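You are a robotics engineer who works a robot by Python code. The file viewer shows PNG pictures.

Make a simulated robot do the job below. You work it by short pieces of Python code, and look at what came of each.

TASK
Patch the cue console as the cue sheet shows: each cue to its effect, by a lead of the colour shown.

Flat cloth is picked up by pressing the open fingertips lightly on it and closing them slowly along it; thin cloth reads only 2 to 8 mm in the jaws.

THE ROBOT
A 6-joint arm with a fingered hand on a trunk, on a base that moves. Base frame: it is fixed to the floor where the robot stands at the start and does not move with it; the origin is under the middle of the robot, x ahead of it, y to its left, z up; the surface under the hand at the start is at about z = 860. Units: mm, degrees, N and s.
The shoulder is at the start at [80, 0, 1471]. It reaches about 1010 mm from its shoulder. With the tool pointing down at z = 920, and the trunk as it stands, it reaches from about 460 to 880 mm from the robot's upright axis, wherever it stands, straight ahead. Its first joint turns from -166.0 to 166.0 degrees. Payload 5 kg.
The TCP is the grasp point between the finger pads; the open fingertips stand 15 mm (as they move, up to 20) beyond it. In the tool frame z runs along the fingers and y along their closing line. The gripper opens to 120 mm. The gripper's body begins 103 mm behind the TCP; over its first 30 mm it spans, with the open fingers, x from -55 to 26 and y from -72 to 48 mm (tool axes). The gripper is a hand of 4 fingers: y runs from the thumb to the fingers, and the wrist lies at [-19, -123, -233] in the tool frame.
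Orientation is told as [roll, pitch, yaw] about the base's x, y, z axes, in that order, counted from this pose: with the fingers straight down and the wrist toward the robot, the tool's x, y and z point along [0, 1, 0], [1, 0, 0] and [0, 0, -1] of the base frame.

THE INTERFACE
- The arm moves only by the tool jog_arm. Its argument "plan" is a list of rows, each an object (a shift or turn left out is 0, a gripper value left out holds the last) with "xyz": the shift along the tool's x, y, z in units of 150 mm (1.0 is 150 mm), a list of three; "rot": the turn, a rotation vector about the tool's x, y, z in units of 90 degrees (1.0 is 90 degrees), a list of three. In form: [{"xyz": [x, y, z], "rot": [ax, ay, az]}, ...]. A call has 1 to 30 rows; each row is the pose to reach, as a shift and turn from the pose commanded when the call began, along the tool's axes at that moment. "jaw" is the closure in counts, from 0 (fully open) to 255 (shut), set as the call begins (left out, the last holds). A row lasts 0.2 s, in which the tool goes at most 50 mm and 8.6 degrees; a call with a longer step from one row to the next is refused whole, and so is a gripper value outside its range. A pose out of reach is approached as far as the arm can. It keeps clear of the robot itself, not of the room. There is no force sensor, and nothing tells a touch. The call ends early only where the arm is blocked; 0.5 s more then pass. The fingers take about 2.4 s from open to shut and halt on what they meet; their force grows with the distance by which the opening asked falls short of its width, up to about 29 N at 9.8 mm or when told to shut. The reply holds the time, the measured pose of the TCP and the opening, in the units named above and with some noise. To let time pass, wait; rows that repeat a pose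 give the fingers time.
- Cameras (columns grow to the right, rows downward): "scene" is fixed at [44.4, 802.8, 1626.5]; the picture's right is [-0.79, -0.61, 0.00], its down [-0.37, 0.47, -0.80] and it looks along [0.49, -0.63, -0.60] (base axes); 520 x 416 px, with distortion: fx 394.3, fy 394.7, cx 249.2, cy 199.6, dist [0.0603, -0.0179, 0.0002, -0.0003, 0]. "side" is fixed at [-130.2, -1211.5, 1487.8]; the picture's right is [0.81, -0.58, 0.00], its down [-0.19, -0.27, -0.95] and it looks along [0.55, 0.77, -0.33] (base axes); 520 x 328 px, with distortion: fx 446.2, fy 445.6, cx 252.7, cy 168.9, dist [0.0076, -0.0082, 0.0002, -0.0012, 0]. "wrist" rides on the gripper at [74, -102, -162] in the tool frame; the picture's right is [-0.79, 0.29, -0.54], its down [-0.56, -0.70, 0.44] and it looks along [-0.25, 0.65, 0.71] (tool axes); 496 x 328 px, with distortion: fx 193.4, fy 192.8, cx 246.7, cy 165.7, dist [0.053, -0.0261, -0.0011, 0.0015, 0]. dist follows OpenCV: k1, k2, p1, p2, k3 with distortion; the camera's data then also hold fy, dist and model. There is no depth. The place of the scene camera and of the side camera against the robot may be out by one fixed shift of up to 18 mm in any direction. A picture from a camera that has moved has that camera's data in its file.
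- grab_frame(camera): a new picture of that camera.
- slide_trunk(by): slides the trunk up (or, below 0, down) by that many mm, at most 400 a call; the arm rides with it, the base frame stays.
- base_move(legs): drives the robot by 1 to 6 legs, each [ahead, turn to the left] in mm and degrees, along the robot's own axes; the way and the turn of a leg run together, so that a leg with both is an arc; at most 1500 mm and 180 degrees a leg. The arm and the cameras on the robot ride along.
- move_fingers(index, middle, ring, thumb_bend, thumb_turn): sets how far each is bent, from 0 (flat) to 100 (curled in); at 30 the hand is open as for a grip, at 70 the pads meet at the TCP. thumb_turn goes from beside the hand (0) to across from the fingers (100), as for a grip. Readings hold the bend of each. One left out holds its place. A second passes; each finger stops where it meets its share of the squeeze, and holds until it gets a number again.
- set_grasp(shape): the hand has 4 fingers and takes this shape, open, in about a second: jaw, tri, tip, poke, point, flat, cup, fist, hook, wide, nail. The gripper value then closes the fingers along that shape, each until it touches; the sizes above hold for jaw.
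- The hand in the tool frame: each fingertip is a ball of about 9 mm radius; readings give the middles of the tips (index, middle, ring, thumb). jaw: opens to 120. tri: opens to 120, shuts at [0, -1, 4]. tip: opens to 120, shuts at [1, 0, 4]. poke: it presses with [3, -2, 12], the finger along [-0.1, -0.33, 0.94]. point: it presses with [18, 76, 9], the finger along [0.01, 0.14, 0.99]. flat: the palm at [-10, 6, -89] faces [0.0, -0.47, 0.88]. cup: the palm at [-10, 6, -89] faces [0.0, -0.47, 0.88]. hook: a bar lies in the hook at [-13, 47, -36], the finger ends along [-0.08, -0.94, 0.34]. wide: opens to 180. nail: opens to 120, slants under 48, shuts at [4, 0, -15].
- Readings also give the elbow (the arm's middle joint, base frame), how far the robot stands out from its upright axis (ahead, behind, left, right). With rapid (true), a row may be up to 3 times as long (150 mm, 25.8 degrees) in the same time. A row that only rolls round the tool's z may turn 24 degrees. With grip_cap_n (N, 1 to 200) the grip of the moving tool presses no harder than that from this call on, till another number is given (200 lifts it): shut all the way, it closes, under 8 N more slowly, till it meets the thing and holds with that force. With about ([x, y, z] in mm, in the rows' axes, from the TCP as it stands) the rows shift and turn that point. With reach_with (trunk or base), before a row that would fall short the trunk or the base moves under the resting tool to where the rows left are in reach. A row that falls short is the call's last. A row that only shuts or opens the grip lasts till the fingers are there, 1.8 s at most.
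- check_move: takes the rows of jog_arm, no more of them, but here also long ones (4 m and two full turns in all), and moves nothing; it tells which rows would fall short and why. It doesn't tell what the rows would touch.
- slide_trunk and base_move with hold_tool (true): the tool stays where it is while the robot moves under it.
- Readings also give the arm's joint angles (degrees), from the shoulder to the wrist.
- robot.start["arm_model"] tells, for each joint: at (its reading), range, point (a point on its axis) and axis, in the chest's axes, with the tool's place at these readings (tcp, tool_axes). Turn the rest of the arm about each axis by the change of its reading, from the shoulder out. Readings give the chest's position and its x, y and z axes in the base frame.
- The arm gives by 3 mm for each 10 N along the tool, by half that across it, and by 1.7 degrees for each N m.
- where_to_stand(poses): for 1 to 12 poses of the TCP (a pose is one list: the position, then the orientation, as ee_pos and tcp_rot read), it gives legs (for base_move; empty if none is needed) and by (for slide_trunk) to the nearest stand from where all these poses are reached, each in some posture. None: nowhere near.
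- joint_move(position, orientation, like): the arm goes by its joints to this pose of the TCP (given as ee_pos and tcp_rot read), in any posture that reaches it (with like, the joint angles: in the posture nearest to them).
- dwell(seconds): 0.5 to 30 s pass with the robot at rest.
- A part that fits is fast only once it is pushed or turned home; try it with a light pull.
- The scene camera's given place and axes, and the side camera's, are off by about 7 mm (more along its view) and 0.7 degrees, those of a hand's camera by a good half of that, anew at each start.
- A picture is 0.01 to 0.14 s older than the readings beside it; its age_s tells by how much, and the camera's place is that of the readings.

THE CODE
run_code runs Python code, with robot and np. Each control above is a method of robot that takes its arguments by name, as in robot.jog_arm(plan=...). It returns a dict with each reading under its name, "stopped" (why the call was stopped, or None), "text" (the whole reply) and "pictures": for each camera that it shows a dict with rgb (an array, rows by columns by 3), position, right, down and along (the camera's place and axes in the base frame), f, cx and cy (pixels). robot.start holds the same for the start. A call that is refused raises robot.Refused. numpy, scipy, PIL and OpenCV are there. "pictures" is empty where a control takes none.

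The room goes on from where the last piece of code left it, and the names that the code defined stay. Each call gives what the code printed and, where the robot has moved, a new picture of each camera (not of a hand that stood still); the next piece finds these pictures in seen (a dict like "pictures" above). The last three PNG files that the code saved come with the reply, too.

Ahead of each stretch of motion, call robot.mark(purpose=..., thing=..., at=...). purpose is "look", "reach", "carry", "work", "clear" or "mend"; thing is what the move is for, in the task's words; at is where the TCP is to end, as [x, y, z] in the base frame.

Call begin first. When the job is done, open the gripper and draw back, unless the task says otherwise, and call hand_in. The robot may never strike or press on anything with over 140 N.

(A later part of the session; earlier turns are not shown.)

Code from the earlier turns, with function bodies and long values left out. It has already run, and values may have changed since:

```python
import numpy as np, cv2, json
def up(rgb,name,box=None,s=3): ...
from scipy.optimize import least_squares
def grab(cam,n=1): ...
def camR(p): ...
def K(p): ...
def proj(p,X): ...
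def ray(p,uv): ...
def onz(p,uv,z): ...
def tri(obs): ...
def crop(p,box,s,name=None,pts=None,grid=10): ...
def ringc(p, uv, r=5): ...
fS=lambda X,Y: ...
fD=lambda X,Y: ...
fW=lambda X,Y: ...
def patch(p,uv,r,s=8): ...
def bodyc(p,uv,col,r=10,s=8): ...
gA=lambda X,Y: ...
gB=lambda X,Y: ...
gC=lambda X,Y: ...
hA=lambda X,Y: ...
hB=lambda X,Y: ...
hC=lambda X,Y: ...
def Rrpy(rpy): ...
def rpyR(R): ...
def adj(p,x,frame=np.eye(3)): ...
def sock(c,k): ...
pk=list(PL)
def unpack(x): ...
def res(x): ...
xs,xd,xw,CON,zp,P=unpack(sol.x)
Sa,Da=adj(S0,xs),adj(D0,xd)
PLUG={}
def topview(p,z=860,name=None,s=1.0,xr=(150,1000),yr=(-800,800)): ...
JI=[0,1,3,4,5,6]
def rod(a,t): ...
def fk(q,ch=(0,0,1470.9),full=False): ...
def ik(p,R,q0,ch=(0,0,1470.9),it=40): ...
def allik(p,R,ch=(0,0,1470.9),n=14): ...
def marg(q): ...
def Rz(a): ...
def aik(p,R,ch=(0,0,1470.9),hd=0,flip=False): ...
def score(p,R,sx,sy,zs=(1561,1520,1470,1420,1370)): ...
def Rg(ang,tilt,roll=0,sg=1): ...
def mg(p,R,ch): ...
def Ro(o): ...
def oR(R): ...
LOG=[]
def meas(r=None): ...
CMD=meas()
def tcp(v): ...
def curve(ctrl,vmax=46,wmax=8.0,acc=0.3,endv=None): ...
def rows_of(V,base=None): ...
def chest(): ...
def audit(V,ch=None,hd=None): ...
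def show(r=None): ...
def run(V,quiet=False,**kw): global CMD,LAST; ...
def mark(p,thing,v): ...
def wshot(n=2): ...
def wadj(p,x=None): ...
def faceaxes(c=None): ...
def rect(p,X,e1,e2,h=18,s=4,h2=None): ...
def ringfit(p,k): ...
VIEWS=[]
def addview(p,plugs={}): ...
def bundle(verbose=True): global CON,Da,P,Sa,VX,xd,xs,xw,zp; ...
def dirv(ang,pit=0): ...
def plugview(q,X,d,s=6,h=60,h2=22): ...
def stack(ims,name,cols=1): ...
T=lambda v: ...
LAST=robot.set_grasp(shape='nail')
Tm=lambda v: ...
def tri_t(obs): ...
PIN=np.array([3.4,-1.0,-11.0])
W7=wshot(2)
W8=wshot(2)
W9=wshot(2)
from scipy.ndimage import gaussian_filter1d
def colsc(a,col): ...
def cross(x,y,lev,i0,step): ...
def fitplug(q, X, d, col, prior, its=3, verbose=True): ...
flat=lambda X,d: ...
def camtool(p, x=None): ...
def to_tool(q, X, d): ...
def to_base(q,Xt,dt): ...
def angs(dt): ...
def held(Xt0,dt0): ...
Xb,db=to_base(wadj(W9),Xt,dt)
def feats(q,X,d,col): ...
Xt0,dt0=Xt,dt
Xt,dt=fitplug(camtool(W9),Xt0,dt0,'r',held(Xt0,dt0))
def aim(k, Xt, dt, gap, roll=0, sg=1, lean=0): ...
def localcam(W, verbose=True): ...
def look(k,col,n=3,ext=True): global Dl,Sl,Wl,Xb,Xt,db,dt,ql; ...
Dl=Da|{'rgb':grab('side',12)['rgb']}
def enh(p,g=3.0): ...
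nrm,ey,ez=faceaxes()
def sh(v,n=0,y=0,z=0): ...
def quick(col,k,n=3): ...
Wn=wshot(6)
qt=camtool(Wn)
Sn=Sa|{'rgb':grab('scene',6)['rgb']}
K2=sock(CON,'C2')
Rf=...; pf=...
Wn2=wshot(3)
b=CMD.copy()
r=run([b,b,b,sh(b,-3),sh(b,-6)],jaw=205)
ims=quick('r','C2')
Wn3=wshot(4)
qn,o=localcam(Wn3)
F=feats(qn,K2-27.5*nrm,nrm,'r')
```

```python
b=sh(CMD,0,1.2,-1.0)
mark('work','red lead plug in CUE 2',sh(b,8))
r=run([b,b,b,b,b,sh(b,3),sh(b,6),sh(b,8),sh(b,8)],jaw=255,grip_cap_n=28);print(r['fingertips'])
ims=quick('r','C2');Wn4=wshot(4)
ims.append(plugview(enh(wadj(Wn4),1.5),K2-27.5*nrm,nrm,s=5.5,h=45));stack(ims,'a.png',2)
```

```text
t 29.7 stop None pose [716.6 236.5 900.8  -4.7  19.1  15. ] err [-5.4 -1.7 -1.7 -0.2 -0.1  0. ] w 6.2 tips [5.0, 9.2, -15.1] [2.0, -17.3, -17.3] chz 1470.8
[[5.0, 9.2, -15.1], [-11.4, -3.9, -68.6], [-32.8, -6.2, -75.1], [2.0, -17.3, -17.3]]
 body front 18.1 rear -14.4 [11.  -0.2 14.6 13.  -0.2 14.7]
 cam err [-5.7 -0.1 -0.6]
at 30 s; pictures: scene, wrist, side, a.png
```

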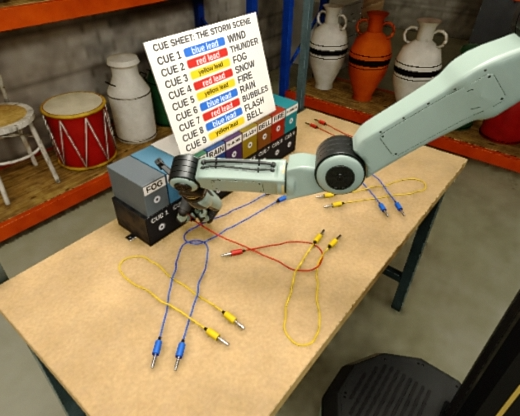

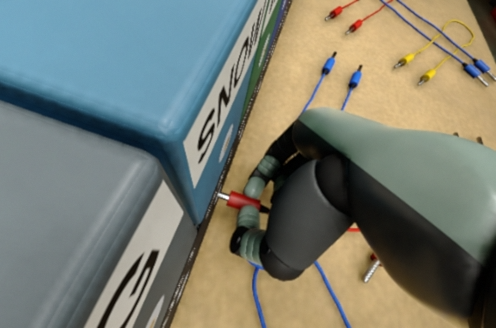

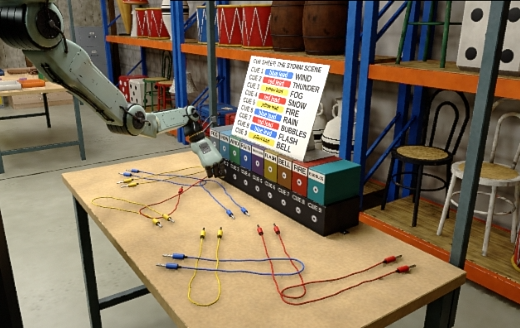

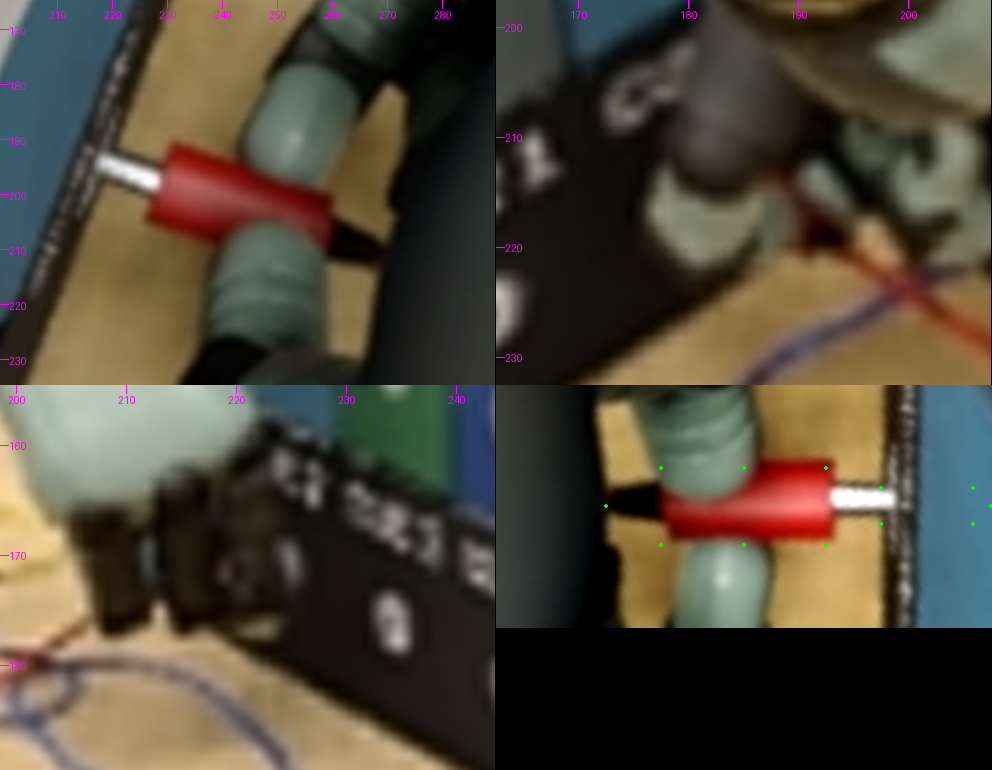

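```python
from scipy.optimize import minimize
def cylpts(X,d,s0,s1,r0,r1):
    u=np.cross(d,[0,0,1.]);u/=np.linalg.norm(u);w=np.cross(d,u);t=np.linspace(0,2*np.pi,16,endpoint=False)
    c=np.cos(t)[:,None]*u+np.sin(t)[:,None]*w
    return np.r_[X+s0*d+r0*c,X+s1*d+r1*c]
def render(p,X,d,box,ss=6,pin=45):
    x0,y0,x1,y1=box;lab=np.zeros(((y1-y0)*ss,(x1-x0)*ss),np.uint8)
    parts=[(1,-16,16,7,7),(2,-26,-16,2.4,4.2),(3,16,pin,3.1,3.1)]
    parts.sort(key=lambda a:-np.linalg.norm(X+(a[1]+a[2])/2*d-p['position']))
    for k,*a in parts:
        uv=((proj(p,cylpts(X,d,*a))-[x0-0.5,y0-0.5])*ss-0.5)*16
        cv2.fillConvexPoly(lab,cv2.convexHull(uv.astype(np.int32)),k,shift=4)
    return [cv2.GaussianBlur(cv2.resize((lab==k).astype(np.float32),(x1-x0,y1-y0),interpolation=cv2.INTER_AREA),(0,0),0.55) for k in(1,2,3)]
def lyfit(cams,xy,ang,z=None):
    z=zp if z is None else z;B=[]
    for p in cams:
        X=np.r_[xy,z];uv=proj(p,cylpts(X,dirv(ang),-34,52,12,12));lo=np.floor(uv.min(0)).astype(int);hi=np.ceil(uv.max(0)).astype(int)+1
        lo=np.maximum(lo,0);hi=np.minimum(hi,p['rgb'].shape[1::-1]);box=(*lo,*hi)
        m=np.zeros((hi[1]-lo[1],hi[0]-lo[0]),np.uint8);cv2.fillConvexPoly(m,cv2.convexHull((uv-lo).round().astype(np.int32)),1)
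        I=p['rgb'][lo[1]:hi[1],lo[0]:hi[0]][m>0]
        I=np.c_[I.mean(1)*0.35,I[:,0]-I[:,1],I[:,1]-I[:,2]]
        B.append((p,box,m>0,I))
    def cost(x):
        c=0
        for p,box,m,I in B:
            M=render(p,np.r_[x[:2],z],dirv(x[2]),box);A=np.stack([k[m] for k in M]+[np.ones(m.sum())],1)
            e=I-A@np.linalg.lstsq(A,I,rcond=None)[0];c+=np.log((e**2).mean())*np.sqrt(len(I))
        return c
    x0=np.r_[xy,ang];s_=minimize(cost,x0,method='Nelder-Mead',options=dict(initial_simplex=np.r_[[x0],x0+np.diag([3,3,6])],xatol=0.1,fatol=0.01))
    return s_.x
for k in pk:
    x=lyfit([Sa,Da],P[pk.index(k)],PLUG[k][1]);print(k,x,(x-np.r_[P[pk.index(k)],PLUG[k][1]]).round(1));PLUG[k]=(x[:2],x[2])
def ext(n=3):
    global Sl,Dl
    Sl=Sa|{'rgb':grab('scene',n)['rgb']};Dl=Da|{'rgb':grab('side',n)['rgb']};return Sl,Dl
def gpose(x,tilt=18,sg=1,back=2.5,z=867.3):
    a=x[2] if sg>0 else x[2]+180;a=(a+90)%360-90
    return np.r_[x[:2]-back*dirv(x[2])[:2],z,a,sg*tilt,0]
def approach(g,via=(),first=None):
    # from the socket (or wherever the hand is) to the grasp, the last part straight down
    c=[CMD]+(first if first is not None else [sh(CMD,-22,0,22),sh(CMD,-75,0,70)])+list(via)+[g+[0,0,95,0,0,0],g+[0,0,45,0,0,0],g+[0,0,22,0,0,0]]
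    V=curve(c);e=np.array([g+[0,0,h,0,0,0] for h in(10,3,0)])
    return np.r_[V,e]
ext();x=lyfit([Sl,Dl],*PLUG['yL2']);print(x)
g=gpose(x);V=approach(g,[[560,330,1000,90,18,0]]);print(audit(V))
```

```text
bL1 [492.6  555.38 126.74] [-0.1  0.3 -0.3]
bL2 [450.01 528.84 123.75] [-0.3  0.7  0.1]
yL1 [ 423.67  457.92 -178.38] [ 0.2 -0.6 -1.4]
yL2 [422.32 402.12 176.04] [-0.4 -0.3 -1.4]
rM1 [509.98 278.86  38.96] [0.7 0.1 0.4]
rM2 [541.6  238.32  36.79] [ 0.1  1.2 -0.6]
yM1 [402.68  46.04 -74.27] [ 0.3  1.3 -0.6]
yM2 [350.62  28.22 -72.74] [-0.1  2.2 -0.9]
bM1 [ 640.37  -51.72 -102.39] [-0.   0.4  0.8]
bM2 [ 589.73  -40.35 -102.6 ] [0.3 0.5 1.5]
rN1 [ 641.39 -230.72   64.1 ] [1.7 2.2 4.5]
rN2 [ 594.99 -207.87   63.77] [2.2 2.6 1.3]
yR1 [ 484.63 -153.57   57.59] [0.8 1.5 4.9]
yR2 [ 440.64 -127.09   60.71] [1.  2.4 6.4]
bR1 [ 323.6  -201.42  134.3 ] [-0.3  0.3 -1.3]
bR2 [ 287.62 -237.55  132.45] [ 0.2 -0.3 -3.7]
rR1 [ 781.95 -545.06   -3.81] [-0.5  1.2  1.7]
rR2 [ 770.65 -595.88   -9.12] [-0.   1.1 -1.6]
[422.33 402.12 176.05]
rows 30 margin 15 elbowbend 51 maxstep 12 elbow z 1076 gap 33 qend [-33.  19.  73.  39. -82. -49.]
at 30 s; pictures: none, as the robot has not moved
```

```python
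b=sh(CMD,-6.5);mark('clear','red lead plug in CUE 2',sh(b,-60,0,55))
run([b,b],jaw=196,quiet=True)
V=approach(g,[[560,330,1000,90,18,0]]);print(audit(V))
mark('reach','yellow lead plug for CUE 3',g)
r=run(V);print(r['fingertips'])
def atgrasp(x,col):
    global Wg,qg
    Wg=wshot(2);qg,o=localcam(Wg);Xf,df=fitplug(qg,np.r_[x[:2],zp],dirv(x[2]),col,flat);Xt,dt=to_tool(qg,Xf,df)
    print(' plug',Xf,'ang %.1f'%np.degrees(np.arctan2(df[1],df[0])),'in tool',Xt,angs(dt));return Xf,df,Xt,dt
Xf,df,Xt,dt=atgrasp(x,'y')
ext();c=proj(Sa,K2-25*nrm)[0]
stack([plugview(qg,Xf,df),crop(Sl,(c[0]-30,c[1]-11,c[0]+30,c[1]+11),12)],'a.png',2)
```

```text
rows 30 margin 14 elbowbend 54 maxstep 12 elbow z 1076 gap 39 qend [-33.  19.  73.  39. -82. -49.]
t 37.0 stop None pose [424.9 403.6 865.9 175.8  18.    0.2] err [ 0.1  1.7 -1.4 -0.2  0.   0.2] w 29.4 tips [3.7, 24.3, -14.8] [2.1, -25.1, -17.1] chz 1471.5
[[3.7, 24.3, -14.8], [-12.3, -4.2, -56.2], [-33.1, -8.6, -65.8], [2.1, -25.1, -17.1]]
 no sockets seen
 fit cost 2.2 pin [ 0.18  0.16  0.04 -0.05 -0.11] w 4.57 body [-0.05 14.83 -0.1  14.83] tip 44.7 front 15.6 rear -16.8
 plug [424.34 401.5  865.85] ang 176.1 in tool [  3.18  -4.71 -11.86] [17.91 -0.1 ]
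at 37 s; pictures: scene, wrist, side, a.png
```

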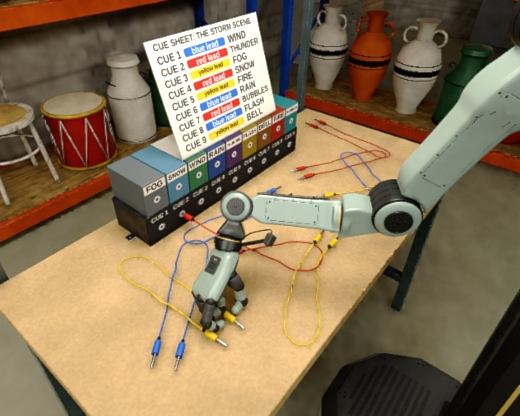

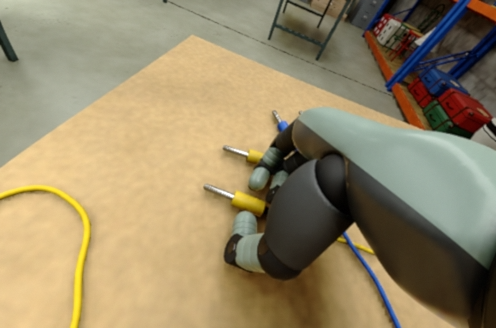

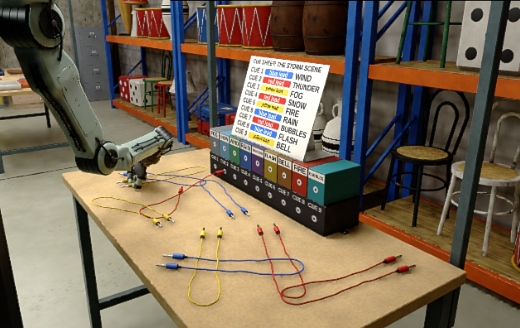

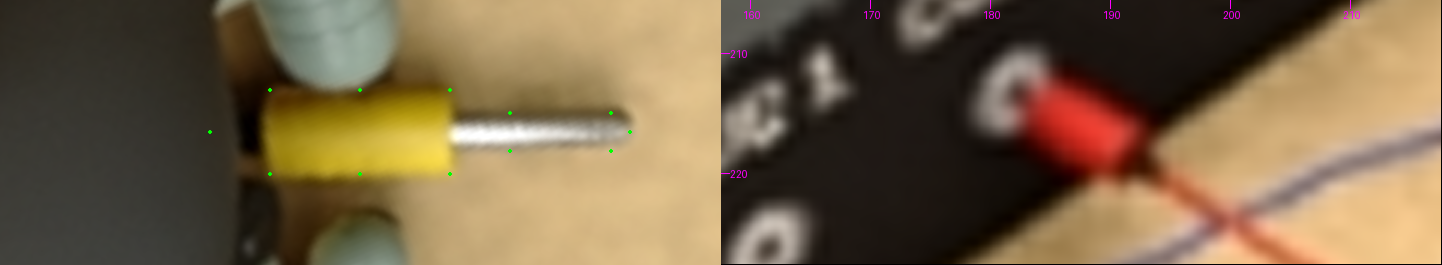

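```python
def close(col):
    global Xt0,dt0,Xt,dt,Wc
    r=run([CMD.copy()],jaw=255,grip_cap_n=5,quiet=True);ft=r['fingertips']
    Wc=wshot(2);up=Ro(meas()[3:]).T@[0,0,1.];ym=(ft[0][1]+ft[3][1])/2-1.1
    hz=(to_tool(wadj(Wc),np.r_[CMD[:2],zp],nrm)[0])@up
    Xt0,dt0=fitplug(camtool(Wc),Xt,dt,col,lambda X,d:[(X@up-hz)/1.2,(X[2]+10.7)/0.9,(X[1]-ym)/0.7,(d@up)/0.003])
    Xt,dt=Xt0.copy(),dt0.copy();print(' closed w',r['gripper_width'],ft[0],ft[3],'in tool',Xt0,angs(dt0),'ym %.1f hz %.1f/%.1f'%(ym,hz,Xt0@up))
    return r['gripper_width']
def carry(k,via=(),roll=15,gap=25,lift=70,sg=1,tail=None):
    pi=aim(k,Xt,dt,gap,roll*sg,sg);g=CMD.copy()
    V=np.r_[[g+[0,0,h,0,0,0] for h in(7,15)],curve([g+[0,0,15,0,0,0],g+[0,0,lift,0,0,0]]+list(via)+(tail or [sh(pi,-75,0,45),sh(pi,-25,0,3)])+[pi],vmax=42)]
    return V,pi
w=close('y')
V,pi=carry('C3',[[520,290,1000,85,18,5]]);print(audit(V))
if 4<w<13:
    mark('carry','yellow lead plug to CUE 3',pi)
    run(V[:3],quiet=True) if False else None
    r=run(V,grip_cap_n=7);print(r['fingertips'][0],r['fingertips'][3])
    ims=look('C3','y');stack(ims[:2]+[plugview(enh(Dl,3),Xb,db,s=5,h=70)],'a.png',2)
```

```text
fit cost 1.6 pin [ 0.16  0.12  0.04 -0.04 -0.09] w 4.50 body [-0.04 14.99 -0.11 14.94] tip 44.8 front 15.3 rear -17.5
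 closed w 8.5 [4.8, 12.1, -13.4] [2.9, -17.1, -17.2] in tool [  3.35  -3.62 -10.92] [17.92 -3.29] ym -3.6 hz 12.1/11.4
rows 28 margin 12 elbowbend 70 maxstep 9 elbow z 1069 gap 67 qend [-25.  28.  70. -27. -95. 124.]
t 44.9 stop None pose [674.9 160.2 901.3  -4.5  17.   14.9] err [ 0.3 -2.9 -0.7 -0.1 -0.  -0. ] w 6.1 tips [4.7, 10.9, -14.5] [2.9, -17.1, -17.2] chz 1471.5
[4.7, 10.9, -14.5] [2.9, -17.1, -17.2]
 sockets ['C3', 'C4', 'E3'] shift [-0.2   1.42  1.83 -0.01 -0.06  0.02] cost 4.5
 fit cost 47.6 pin [-5.95  0.58  0.06  0.06  0.02] w 4.67 body [] tip 43.4 front 16.6 rear -10.4
 in hand [  0.97  -4.84 -10.25] [18.66 -3.29] tip rel socket (n,y,z) [-26.42  -1.58  -3.64] yaw,pitch [ 0.18 -0.82]
at 45 s; pictures: scene, wrist, side, a.png
```

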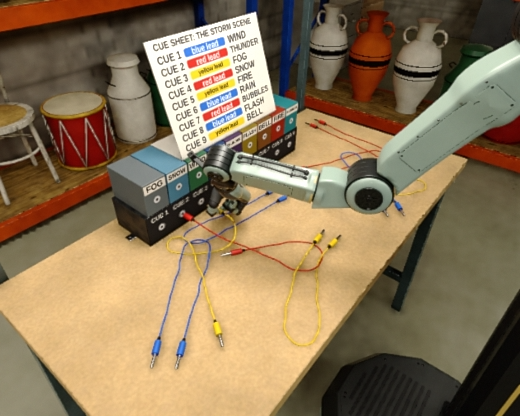

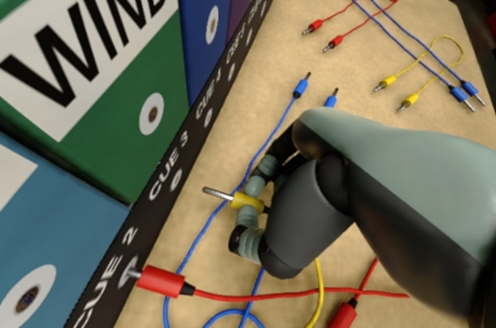

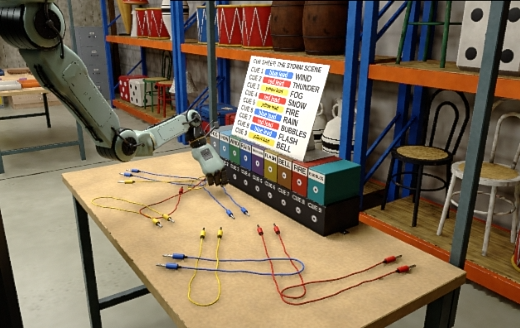

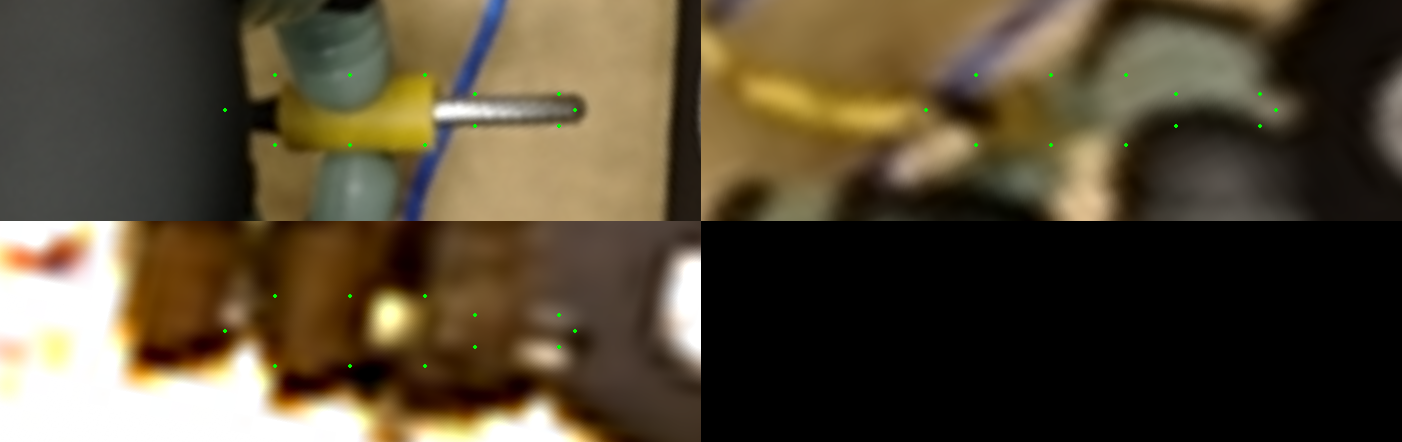

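```python
def sobelpeak(x,pr,lo,hi,sign):
    gq=gaussian_filter1d(pr,3,order=1)*sign*10;m=(x>=lo)&(x<=hi);i=np.where(m)[0][np.argmax(gq[m])];return x[i],gq[i]
def feats(q,X,d,col):
    e2=np.cross(X-q['position'],d);e2/=np.linalg.norm(e2)
    a,_=rect(q,X,d,e2,56,10,14);U=np.arange(-560,561)/10;Vv=np.arange(-140,141)/10
    iu=lambda u:int(round((u+56)*10));iv=lambda v:int(np.clip(round((v+14)*10),0,280))
    R,G,B=a[...,0],a[...,1],a[...,2];L=a.mean(2)
    sat=(a.max(2)-a.min(2))/(L+100);cs=colsc(a,col);F={'e2':e2}
    # body: front edge first, then its two sides
    pr=cs[iv(-5.5):iv(-3.5)].mean(0)+cs[iv(3.5):iv(5.5)].mean(0);fr,_=sobelpeak(U,pr,5,25,-1);F['front']=fr
    F['rear']=sobelpeak(U,cs[iv(-1):iv(4)].mean(0),fr-36,fr-28,1)[0]
    bp=[]
    for u in (fr-2.5,fr-4.5,fr-6.5):
        pr=cs[:,iu(u-1):iu(u+1)].mean(1);e0,g0=sobelpeak(Vv,pr,-11,-3,1);e1,g1=sobelpeak(Vv,pr,3,11,-1)
        if 13.2<e1-e0<15.6: bp.append((u,(e0+e1)/2,e1-e0))
    F['body']=np.array(bp).reshape(-1,3)
    # pin: its two dark rims against the table
    pts=[]
    for u in fr+np.arange(4,25.,2):
        pl=L[:,iu(u-1):iu(u+1)].mean(1);ps=sat[:,iu(u-1):iu(u+1)].mean(1);sm=gaussian_filter1d(ps,14);c=Vv[iv(-6)+np.argmin(sm[iv(-6):iv(6)])]
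        e0,g0=sobelpeak(Vv,pl,c-4.6,c-2.2,-1);e1,g1=sobelpeak(Vv,pl,c+2.2,c+4.6,1)
        tan=lambda v:(a[iv(v),iu(u),0]>a[iv(v),iu(u),1]>a[iv(v),iu(u),2]) and 0.12<sat[iv(v),iu(u)]<0.55
        if 5.6<e1-e0<7.9 and min(g0,g1)>8 and tan(e0-2) and tan(e1+2): pts.append((u,(e0+e1)/2,e1-e0))
    F['pin']=pts=np.array(pts).reshape(-1,3)
    if len(pts)>=2:
        vt=np.median(pts[-3:,1]);t,g_=sobelpeak(U,L[iv(vt-1):iv(vt+1)].mean(0),fr+27,min(55,fr+33),1)
        if g_>8:F['tip']=t
    return F
def fitplug(q,X,d,col,prior,its=3,verbose=True):
    for it in range(its):
        F=feats(q,X,d,col);X0,d0,e2=X.copy(),d.copy(),F['e2'];n=np.cross(d0,e2);C=q['position']
        def toplane(Y):
            t=((X0-C)@n)/((Y-C)@n);Z=C+(Y-C)*t-X0;return Z@d0,Z@e2
        def res(x):
            Xn=X0+x[:3];dn=d0+x[3]*e2+x[4]*n;dn=dn/np.linalg.norm(dn)
            a=toplane(Xn);b=toplane(Xn+41.8*dn);line=lambda u:a[1]+(b[1]-a[1])*(u-a[0])/(b[0]-a[0])
            r=[(line(u)-v)/0.2 for u,v,w in F['pin']]+[(line(u)-v)/0.15 for u,v,w in F['body']]
            if 'tip' in F: r.append((b[0]+3.5-F['tip'])/0.8)
            r.append((toplane(Xn+15.7*dn)[0]-F['front'])/0.4)
            return np.r_[r,prior(Xn,dn),x[:3]/30,x[3:]/0.5]
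        s_=least_squares(res,np.zeros(5),loss='soft_l1');x=s_.x
        X=X0+x[:3];d=d0+x[3]*e2+x[4]*n;d/=np.linalg.norm(d)
    if verbose: print(' fit cost %.1f pin n=%d rms %.2f body n=%d w %.1f tip %.1f front %.1f rear %.1f'%(s_.cost,len(F['pin']),np.sqrt((F['pin'][:,1]**2).mean()) if len(F['pin']) else 0,len(F['body']),F['body'][:,2].mean() if len(F['body']) else 0,F.get('tip',np.nan),F['front'],F['rear']))
    return X,d
VSG=np.array([1.,1.,1.,.07,.07,.07])
Wl3=Wl
for W in (W7,W8,W9,Wl3): addview(W)
for W,vx in((W7,0),):
    VIEWS[-4][1]['rM1']=proj(wadj(W7),fitplug(wadj(W7),np.r_[509.9,278.2,zp],dirv(38.7),'r',flat)[0]-0.3*dirv(38.7))[0]
bundle()
for W in (W7,W8):
    q,_=localcam(W);Xf,df=fitplug(q,np.r_[509.5,279,zp],dirv(39.7),'r',flat);a,b=to_tool(q,Xf,df);print(a,angs(b))
up=Ro(Wc['pose'][3:]).T@[0,0,1.]
Xt0,dt0=fitplug(camtool(Wc),Xt0,dt0,'y',lambda X,d:[(X[2]+10.7)/0.9,(X[1]+3.6)/0.7,(d@up)/0.003]);print(Xt0,angs(dt0));Xt,dt=Xt0.copy(),dt0.copy()
ims=look('C3','y');Dl=Da|{'rgb':grab('side',8)['rgb']}
stack([plugview(ql,Xb,db,s=7,h=85,h2=16),plugview(enh(Dl,3),Xb,db,s=7,h=85,h2=16),plugview(enh(Sl,1.5),Xb,db,s=7,h=85,h2=16)],'a.png')
```

```text
fit cost 1.2 pin n=8 rms 0.10 body n=3 w 13.7 tip 45.9 front 15.5 rear -16.6
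cost 65.2 399 
xw [-1.78  1.92  3.37 -0.26 -0.23  0.23] [0.97 1.03 1.26 0.06 0.06 0.12] 
CON [742.02  12.16 903.59 998.62  -1.14  76.13] zp 866.95 [0.85 0.9  1.35 1.28 0.13 0.17 1.42] 
VX [[ 0.03 -0.27 -0.25 -0.02 -0.01 -0.02]
 [-0.4  -0.39  0.09  0.01 -0.    0.02]
 [-0.22  1.16  1.53  0.   -0.04  0.02]]
 sockets ['C1', 'C2', 'C3', 'C4', 'C5', 'C6'] shift [ 0.01 -0.31 -0.08 -0.02 -0.03 -0.03] cost 0.6
 fit cost 1.1 pin n=8 rms 0.10 body n=3 w 13.7 tip 45.9 front 15.6 rear -16.4
[  5.13  -2.93 -10.44] [18.04 -1.26]
 sockets ['C1', 'C2', 'C3', 'C4', 'C5', 'C6'] shift [ 0.02 -0.27 -0.24 -0.02 -0.01 -0.02] cost 0.4
 fit cost 0.8 pin n=6 rms 0.07 body n=3 w 13.6 tip 45.8 front 15.5 rear -16.9
[  4.8   -4.17 -10.95] [18.05 -3.38]
 fit cost 2.3 pin n=10 rms 0.08 body n=3 w 15.2 tip 45.3 front 15.6 rear -17.7
[  3.69  -3.19 -11.12] [17.93 -4.84]
 sockets ['C3', 'C4', 'E3'] shift [-0.18  1.21  1.58  0.   -0.05  0.02] cost 3.4
 fit cost 1.3 pin n=9 rms 0.06 body n=0 w 0.0 tip 45.3 front 15.8 rear -17.1
 in hand [  3.43  -4.26 -10.68] [18.74 -5.12] tip rel socket (n,y,z) [-24.64  -0.99  -3.1 ] yaw,pitch [ 2.07 -0.41]
at 45 s; pictures: a.png
```

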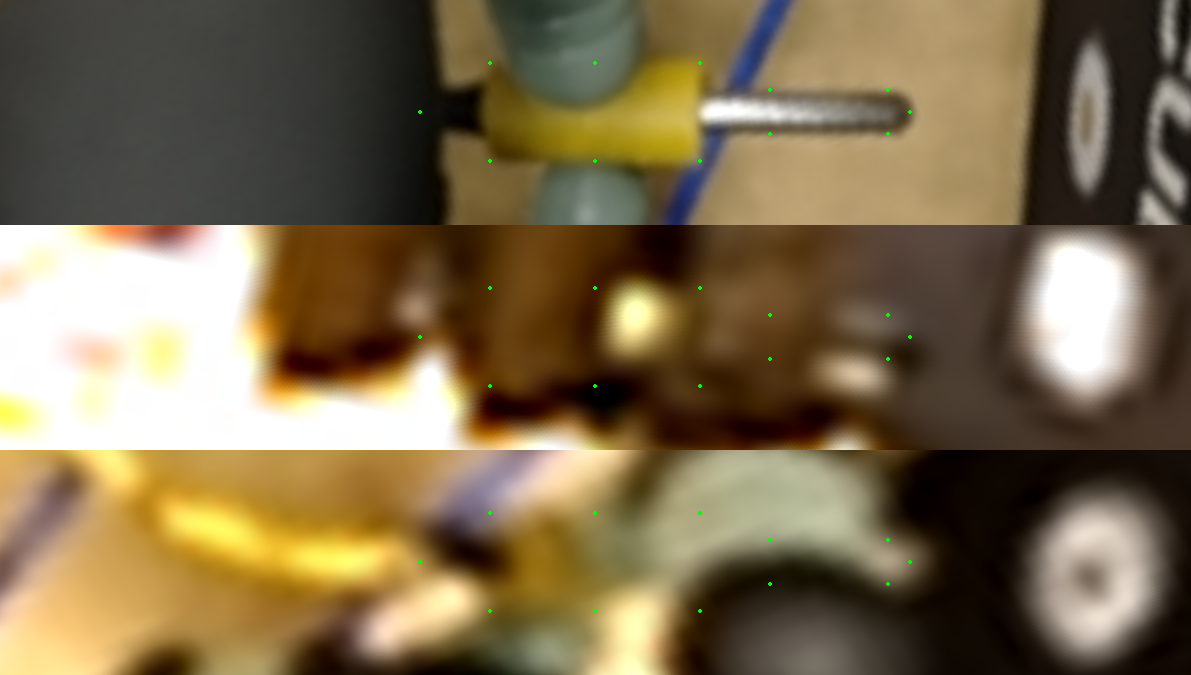

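```python
import inspect
_f=feats
def feats(q,X,d,col):
    F=_f(q,X,d,col)
    if len(F['body'])<2:
        a,_=rect(q,X,d,F['e2'],56,10,14);Vv=np.arange(-140,141)/10;cs=colsc(a,col);bp=[]
        for u in F['front']-np.array([2.5,4.5,6.5]):
            i=int(round((u+56)*10));pr=cs[:,i-10:i+10].mean(1);e0,_=sobelpeak(Vv,pr,-11,-3,1);e1,_=sobelpeak(Vv,pr,3,11,-1)
            if 12.8<e1-e0<16.6: bp.append((u,(e0+e1)/2,e1-e0))
        F['body']=np.array(bp).reshape(-1,3)
    return F
def rebase(q):
    global CMD
    t,_=to_base(q,PIN,nrm);print(' rebase',(t-CMD[:3]).round(1));CMD=np.r_[t,CMD[3:]]
def inplug(k,col,q):
    # a seated plug: how much pin shows, and its offset from the socket's axis
    F=feats(q,sock(CON,k)-27.7*nrm,nrm,col);return 27.7-F['front'],(F['body'][:,1].mean() if len(F['body']) else np.nan)
def insert(k,col,roll=15,sg=1,dy=0,dz=0,over=4,pull=3,name=None):
    global Wp,Wq
    at=lambda gap:sh(aim(k,Xt,dt,gap,roll*sg,sg),0,dy,dz)
    home=at(-17.3);print(' ',audit([home]))
    mark('work',name or 'plug into '+k,home)
    V=[at(g_) for g_ in (17,9,4,0,-4,-9,-14,-17.3-over/2,-17.3-over)];V[0]=(V[0]*2+sh(CMD,8))/3
    r=run(V,grip_cap_n=14);Wp=wshot(2);F=feats(camtool(Wp),Xt,dt,col)
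    slip=F['front']-15.7;print('  pressed: slip %.1f'%slip,'side',F['body'][:,1].round(1))
    ok=slip>-5 and (len(F['body']) and abs(F['body'][:,1].mean())<2)
    ims=[plugview(enh(camtool(Wp),1.3),Xt,dt,s=6,h=55,h2=18)]
    if ok and pull:
        b=sh(CMD,-over-min(0,slip)*0-pull);mark('work','light pull on the '+(name or 'plug in '+k),b)
        r=run([(CMD+b)/2,b]);Wq=wshot(2);F=feats(camtool(Wq),Xt,dt,col);print('  pulled: slip %.1f'%(F['front']-15.7),'pin showing %.1f'%inplug(k,col,wadj(Wq))[0],'(pressed %.1f)'%inplug(k,col,wadj(Wp))[0])
        ims.append(plugview(enh(camtool(Wq),1.3),Xt,dt,s=6,h=55,h2=18))
    stack(ims,'a.png',2)
nrm,ey,ez=faceaxes()
Xt0,dt0=fitplug(camtool(Wc),Xt0,dt0,'y',lambda X,d:[(X[2]+10.7)/0.9,(X[1]+3.6)/0.7,(d@up)/0.003]);print(Xt0,angs(dt0))
look('C3','y',ext=False);CMD[3]-=0.15;rebase(ql)
insert('C3','y',name='yellow lead plug in CUE 3')
```

```text
fit cost 2.4 pin n=10 rms 0.07 body n=3 w 15.3 tip 45.3 front 15.6 rear -17.7
[  3.71  -3.21 -11.1 ] [17.92 -4.76]
 sockets ['C3', 'C4', 'E3'] shift [-0.18  1.2   1.57  0.   -0.05  0.02] cost 3.4
 fit cost 3.3 pin n=8 rms 0.10 body n=3 w 15.8 tip 45.4 front 15.7 rear -17.0
 in hand [  3.41  -3.86 -10.8 ] [19.58 -5.4 ] tip rel socket (n,y,z) [-24.74  -1.02  -3.67] yaw,pitch [ 2.56 -1.14]
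 rebase [ 0.5 -3.2 -1.7]
  rows 1 margin 25 elbowbend 57 maxstep 0 elbow z 1158 gap 24 qend [-23.  35.  57. -27. -90. 127.]
t 47.1 stop None pose [717.7 162.8 905.2  -6.7  18.2  15. ] err [-3.3  0.8  2.1  0.   0.1  0.1] w 5.8 tips [5.7, 10.8, -13.7] [4.0, -16.4, -16.1] chz 1470.6
  pressed: slip -0.2 side [-0.5 -0.4  0.1]
t 48.0 stop None pose [714.8 162.9 905.4  -6.6  18.2  15.1] err [0.8 0.7 2.3 0.1 0.1 0.2] w 5.4 tips [5.7, 10.8, -13.7] [4.2, -16.1, -16.4] chz 1470.6
  pulled: slip 1.2 pin showing 13.3 (pressed 11.7)
at 48 s; pictures: scene, wrist, side, a.png
```

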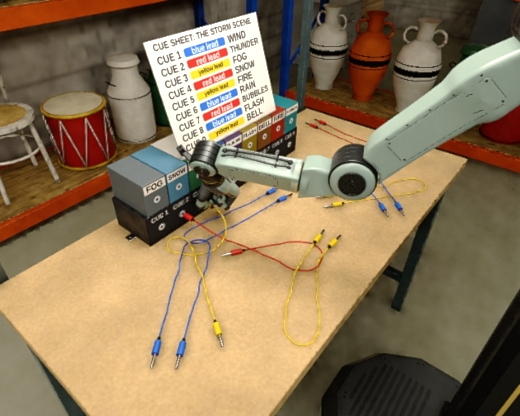

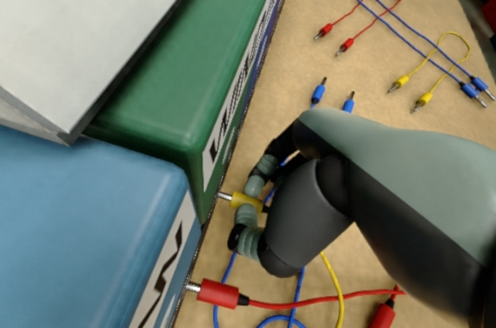

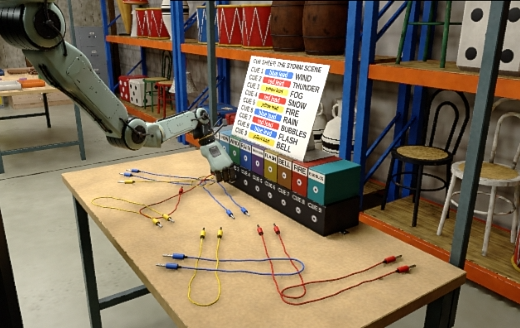

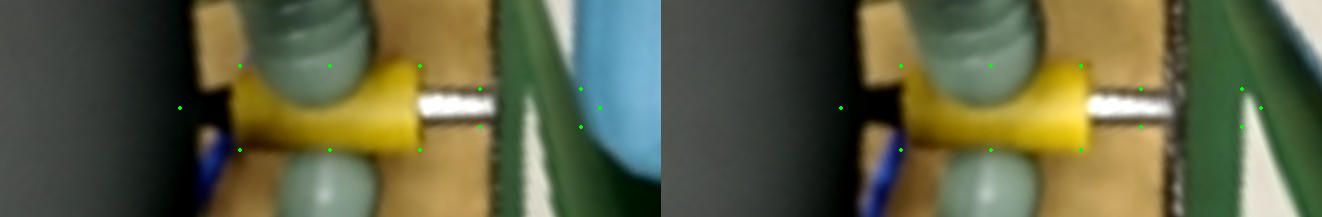

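```python
b=sh(CMD,3,0.3,1.3)
mark('work','yellow lead plug in CUE 3',sh(b,7))
r=run([b,sh(b,4),sh(b,7),sh(b,7)],grip_cap_n=22);Wp2=wshot(3)
def gapview(W,ks,s=6):
    q=wadj(W);return [plugview(enh(q,1.3),sock(CON,k)-27.7*nrm,nrm,s=s,h=42,h2=15) for k in ks]
print(inplug('C3','y',wadj(Wp2)),inplug('C2','r',wadj(Wp2)),'| pulled',inplug('C3','y',wadj(Wq)),inplug('C2','r',wadj(Wq)),'| pressed',inplug('C3','y',wadj(Wp)),inplug('C2','r',wadj(Wp)))
F=feats(camtool(Wp2),Xt,dt,'y');print(F['front']-15.7)
stack(gapview(Wp,['C2','C3'])+gapview(Wq,['C2','C3'])+gapview(Wp2,['C2','C3']),'a.png',2)
```

```text
t 48.8 stop None pose [719.4 164.1 904.6  -6.7  18.1  15. ] err [-4.6  1.8  0.2  0.  -0.   0.1] w 5.1 tips [5.2, 10.7, -13.7] [1.0, -15.7, -16.0] chz 1470.0
(np.float64(11.3), np.float64(-0.8999999999999999)) (np.float64(11.099999999999998), np.float64(-0.5833333333333335)) | pulled (np.float64(13.299999999999999), np.float64(-0.6333333333333334)) (np.float64(11.099999999999998), np.float64(-0.5666666666666669)) | pressed (np.float64(11.7), np.float64(0.19999999999999987)) (np.float64(11.0), np.float64(-0.3166666666666669))
-0.7999999999999989
at 49 s; pictures: scene, wrist, side, a.png
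```

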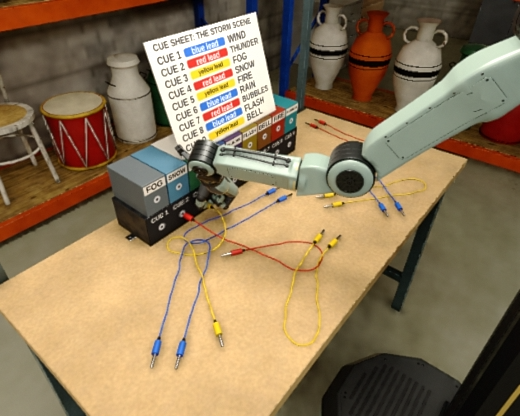

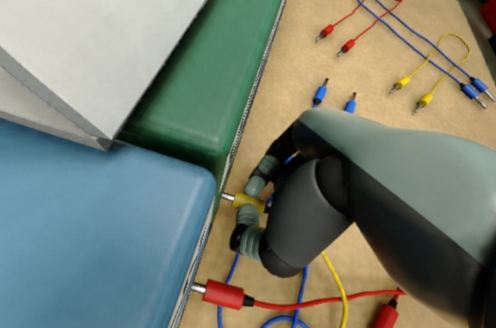

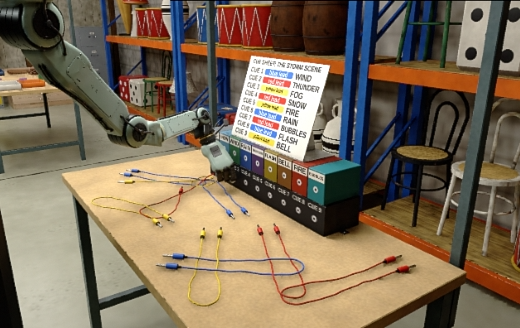

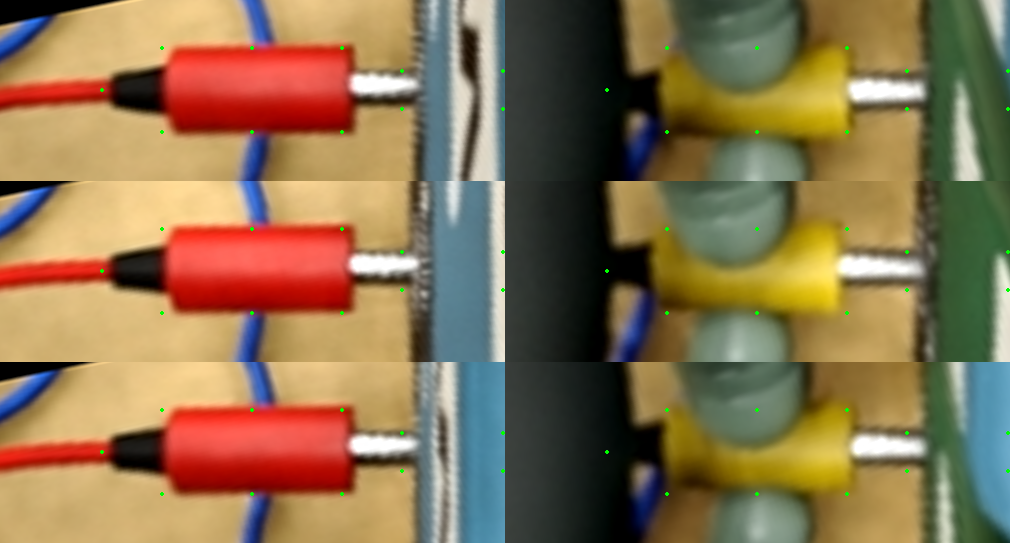

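```python
print('plug 1: pull, free, pressed',[round(inplug('C2','r',wadj(W))[0],1) for W in (Wn2,Wn3,Wn4)])
b=sh(CMD,-10.5);mark('work','light pull on the yellow plug in CUE 3',b)
r=run([(CMD+b)/2,b],grip_cap_n=12);Wq2=wshot(3)
print(inplug('C3','y',wadj(Wq2)),inplug('C2','r',wadj(Wq2)),feats(camtool(Wq2),Xt,dt,'y')['front']-15.7)
for W in (Wp,Wq,Wp2,Wq2): print((to_base(wadj(W),PIN,nrm)[0]-W['cmd'][:3]).round(1))
stack(gapview(Wq2,['C2','C3']),'a.png',2)
```

```text
plug 1: pull, free, pressed [np.float64(11.8), np.float64(11.0), np.float64(11.4)]
t 49.7 stop None pose [715.7 163.4 906.   -6.7  18.3  15.2] err [2.3 0.9 1.6 0.  0.2 0.3] w 4.9 tips [4.3, 9.6, -14.3] [3.8, -15.5, -15.9] chz 1471.2
(np.float64(10.5), np.float64(-0.9666666666666668)) (np.float64(10.2), np.float64(-0.6000000000000001)) 1.1999999999999993
[-3.4  0.   1.7]
[0.5 0.9 1.8]
[-5.3  1.2  0.1]
[3.9 0.7 0.4]
at 50 s; pictures: scene, wrist, side, a.png
```

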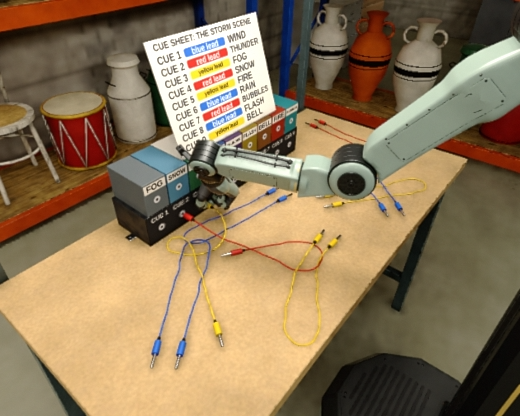

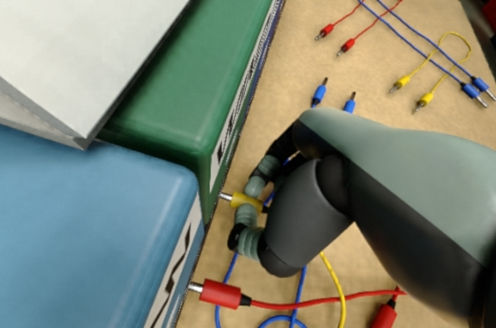

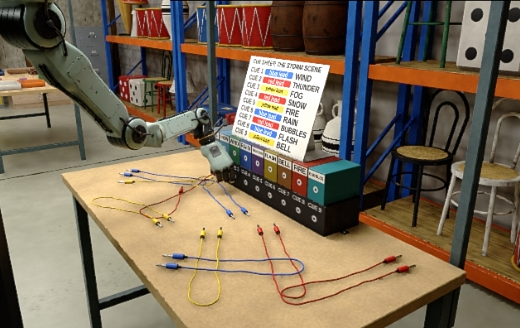

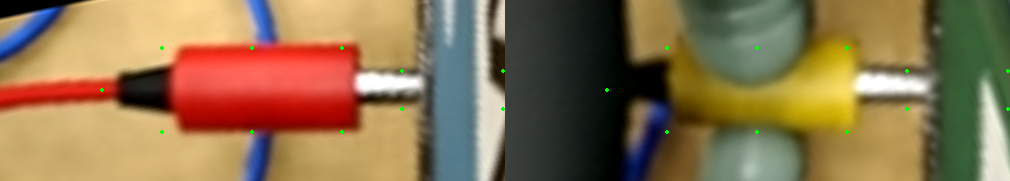

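```python
def insert(k,col,roll=15,sg=1,dy=0,dz=0.7,over=7,pull=2.5,name=None,ref=None,cap=19):
    global Wp,Wq,HOME
    at=lambda gap:sh(aim(k,Xt,dt,gap,roll*sg,sg),0,dy,dz)
    home=HOME=at(-17.5);print(' ',audit([home]))
    mark('work',name or 'plug into '+k,home)
    V=[at(g_) for g_ in (17,9,4,0,-4,-9,-14,-18,-17.5-over*0.6,-17.5-over)];V[0]=(V[0]*2+sh(CMD,8))/3
    r=run(V,grip_cap_n=cap);Wp=wshot(2);F=feats(camtool(Wp),Xt,dt,col)
    def rep(W,tag):
        q=wadj(W);F=feats(camtool(W),Xt,dt,col)
        print(' ',tag,'slip %.1f'%(F['front']-15.7),'side',F['body'][:,1].round(1),'showing %.1f'%inplug(k,col,q)[0],('ref %.1f'%inplug(ref[0],ref[1],q)[0]) if ref else '','load',(to_base(q,PIN,nrm)[0]-CMD[:3]).round(1));return F
    F=rep(Wp,'pressed');slip=F['front']-15.7
    ok=slip>-4 and inplug(k,col,wadj(Wp))[0]<13.3
    ims=gapview(Wp,[k]+([ref[0]] if ref else []))
    if ok and pull:
        b=sh(CMD,-over-pull);mark('work','light pull on the '+(name or 'plug in '+k),b)
        r=run([(CMD+b)/2,b],grip_cap_n=12);Wq=wshot(2);rep(Wq,'pulled');ims+=gapview(Wq,[k]+([ref[0]] if ref else []))
    stack(ims,'a.png',2)
def release(name,n=2.0):
    b=sh(CMD,n);mark('clear',name,sh(b,-60,0,55));run([b,b],jaw=196,quiet=True)
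ext();topview(Sl,zp-4,'a.png',s=0.9,xr=(200,800),yr=(-680,650))
x=lyfit([Sl],*PLUG['bL2']);print(x)
g=gpose(x);V=approach(g,[[560,400,1000,70,18,0]]);print(audit(V))
for roll in(15,25):print(audit([aim('C1',Xt,dt,-25,roll)]))
```

```text
[452.41 525.65 122.61]
rows 24 margin 11 elbowbend 65 maxstep 9 elbow z 1090 gap 39 qend [-50.  17.  76.   4. -52.  22.]
OUT OF REACH at rows [0]
rows 1 margin 28 elbowbend 30 maxstep 0 elbow z 1237 gap 16 qend [-32.  50.  30. -19. -78. 141.]
at 50 s; pictures: a.png
```

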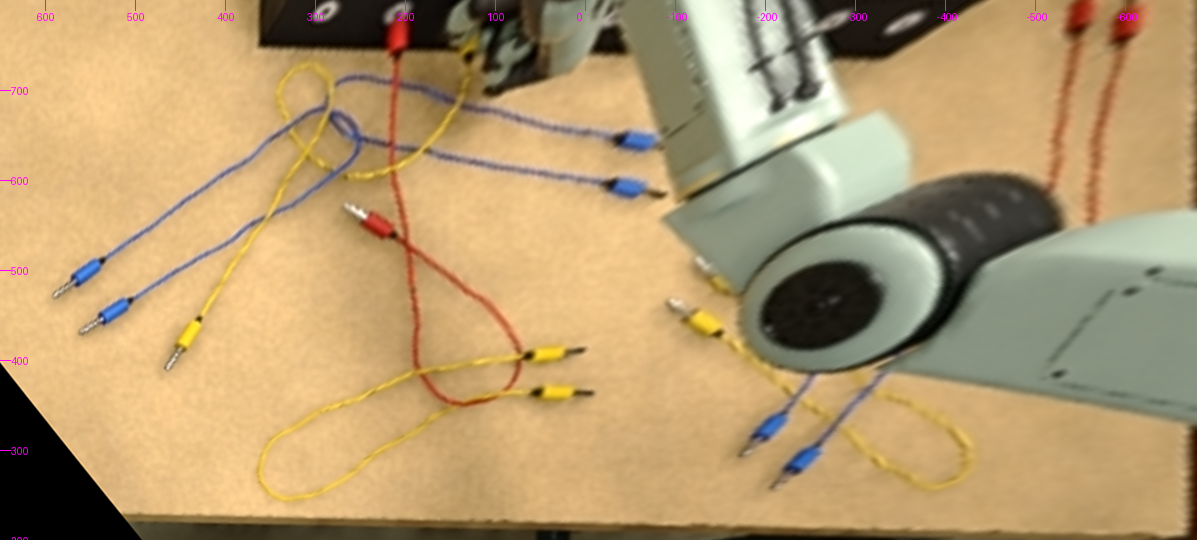

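```python
for z in (1471,1440,1410):
    print(z,[(k,roll,round(mg(tcp(v),Ro(v[3:]),(0,0,z)))) for k in('C1','E1','C5','E5') for roll in(10,15,20) for v in [aim(k,Xt,dt,-25,roll)]])
# outline of the hand in the nail pinch, from two fixed cameras
m=meas();Rm=Ro(m[3:]);Tm=lambda v:tcp(m)+np.array(v,float)@Rm.T
G=[[8,30,-30],[10,45,-52],[16,35,-95],[-13,35,-35],[-38,30,-35],[3,-48,-22]]
Dl=Da|{'rgb':grab('side',6)['rgb']};c=proj(Da,Tm([0,0,-40]))[0];e=proj(Sa,Tm([0,0,-40]))[0]
stack([crop(enh(Dl,2.5),(c[0]-22,c[1]-22,c[0]+22,c[1]+22),14,pts=proj(Da,Tm(G))),crop(enh(Sl,1.5),(e[0]-22,e[1]-18,e[0]+22,e[1]+26),14,pts=proj(Sa,Tm(G)))],'a.png',2)
```

```text
1471 [('C1', 10, -99), ('C1', 15, -99), ('C1', 20, -99), ('E1', 10, 20), ('E1', 15, 19), ('E1', 20, 19), ('C5', 10, 27), ('C5', 15, 27), ('C5', 20, 27), ('E5', 10, 14), ('E5', 15, 13), ('E5', 20, 13)]
1440 [('C1', 10, -99), ('C1', 15, -99), ('C1', 20, 22), ('E1', 10, 15), ('E1', 15, 14), ('E1', 20, 14), ('C5', 10, 22), ('C5', 15, 22), ('C5', 20, 22), ('E5', 10, 10), ('E5', 15, 9), ('E5', 20, 9)]
1410 [('C1', 10, -99), ('C1', 15, 21), ('C1', 20, 24), ('E1', 10, 11), ('E1', 15, 10), ('E1', 20, 10), ('C5', 10, 18), ('C5', 15, 18), ('C5', 20, 18), ('E5', 10, 7), ('E5', 15, 6), ('E5', 20, 5)]
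at 50 s; pictures: a.png
```

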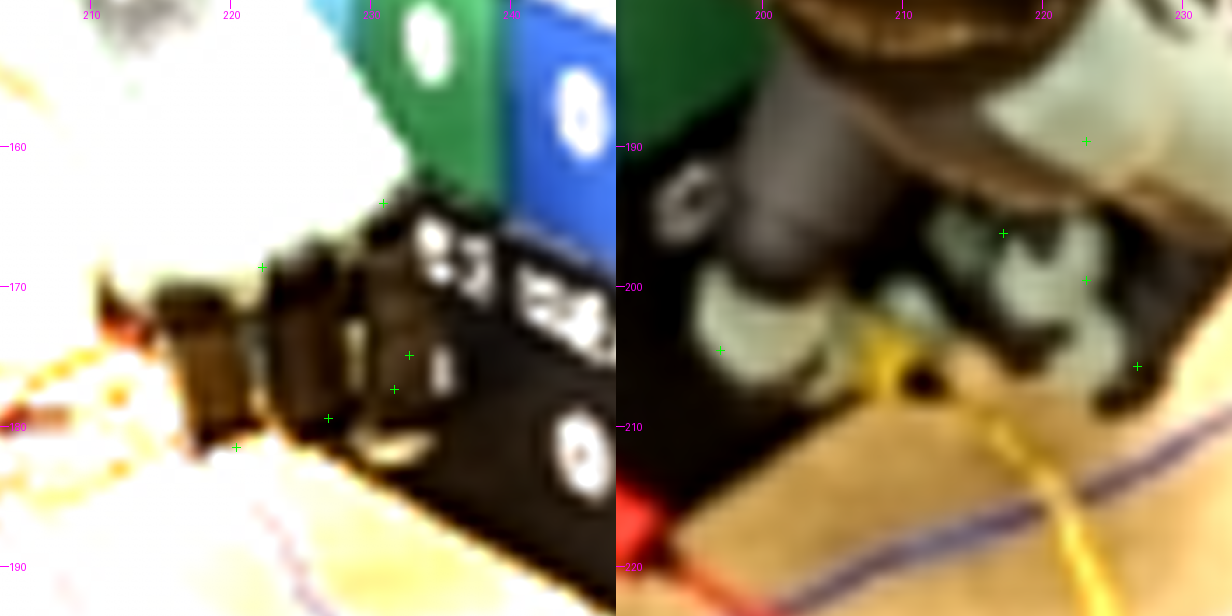

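```python
release('yellow lead plug in CUE 3')
V=approach(g,[[560,400,1000,70,18,0]]);print(audit(V))
mark('reach','blue lead plug for CUE 1',g)
r=run(V)
Xf,df,Xt,dt=atgrasp(x,'b');stack([plugview(qg,Xf,df)],'a.png')
```

```text
rows 24 margin 11 elbowbend 64 maxstep 10 elbow z 1090 gap 37 qend [-50.  17.  76.   4. -52.  22.]
t 55.9 stop None pose [455.3 526.5 873.  122.4  17.9  -0.9] err [ 1.5  3.   5.7 -0.2 -0.1 -0.9] w 28.5 tips [3.4, 21.9, -16.6] [2.9, -23.1, -17.1] chz 1470.3
 no sockets seen
 fit cost 2.0 pin n=9 rms 0.10 body n=3 w 13.6 tip 46.3 front 15.5 rear -16.8
 plug [453.32 525.28 866.95] ang 123.2 in tool [ 0.6  -5.14 -5.59] [17.83 -0.58]
at 56 s; pictures: scene, wrist, side, a.png
```

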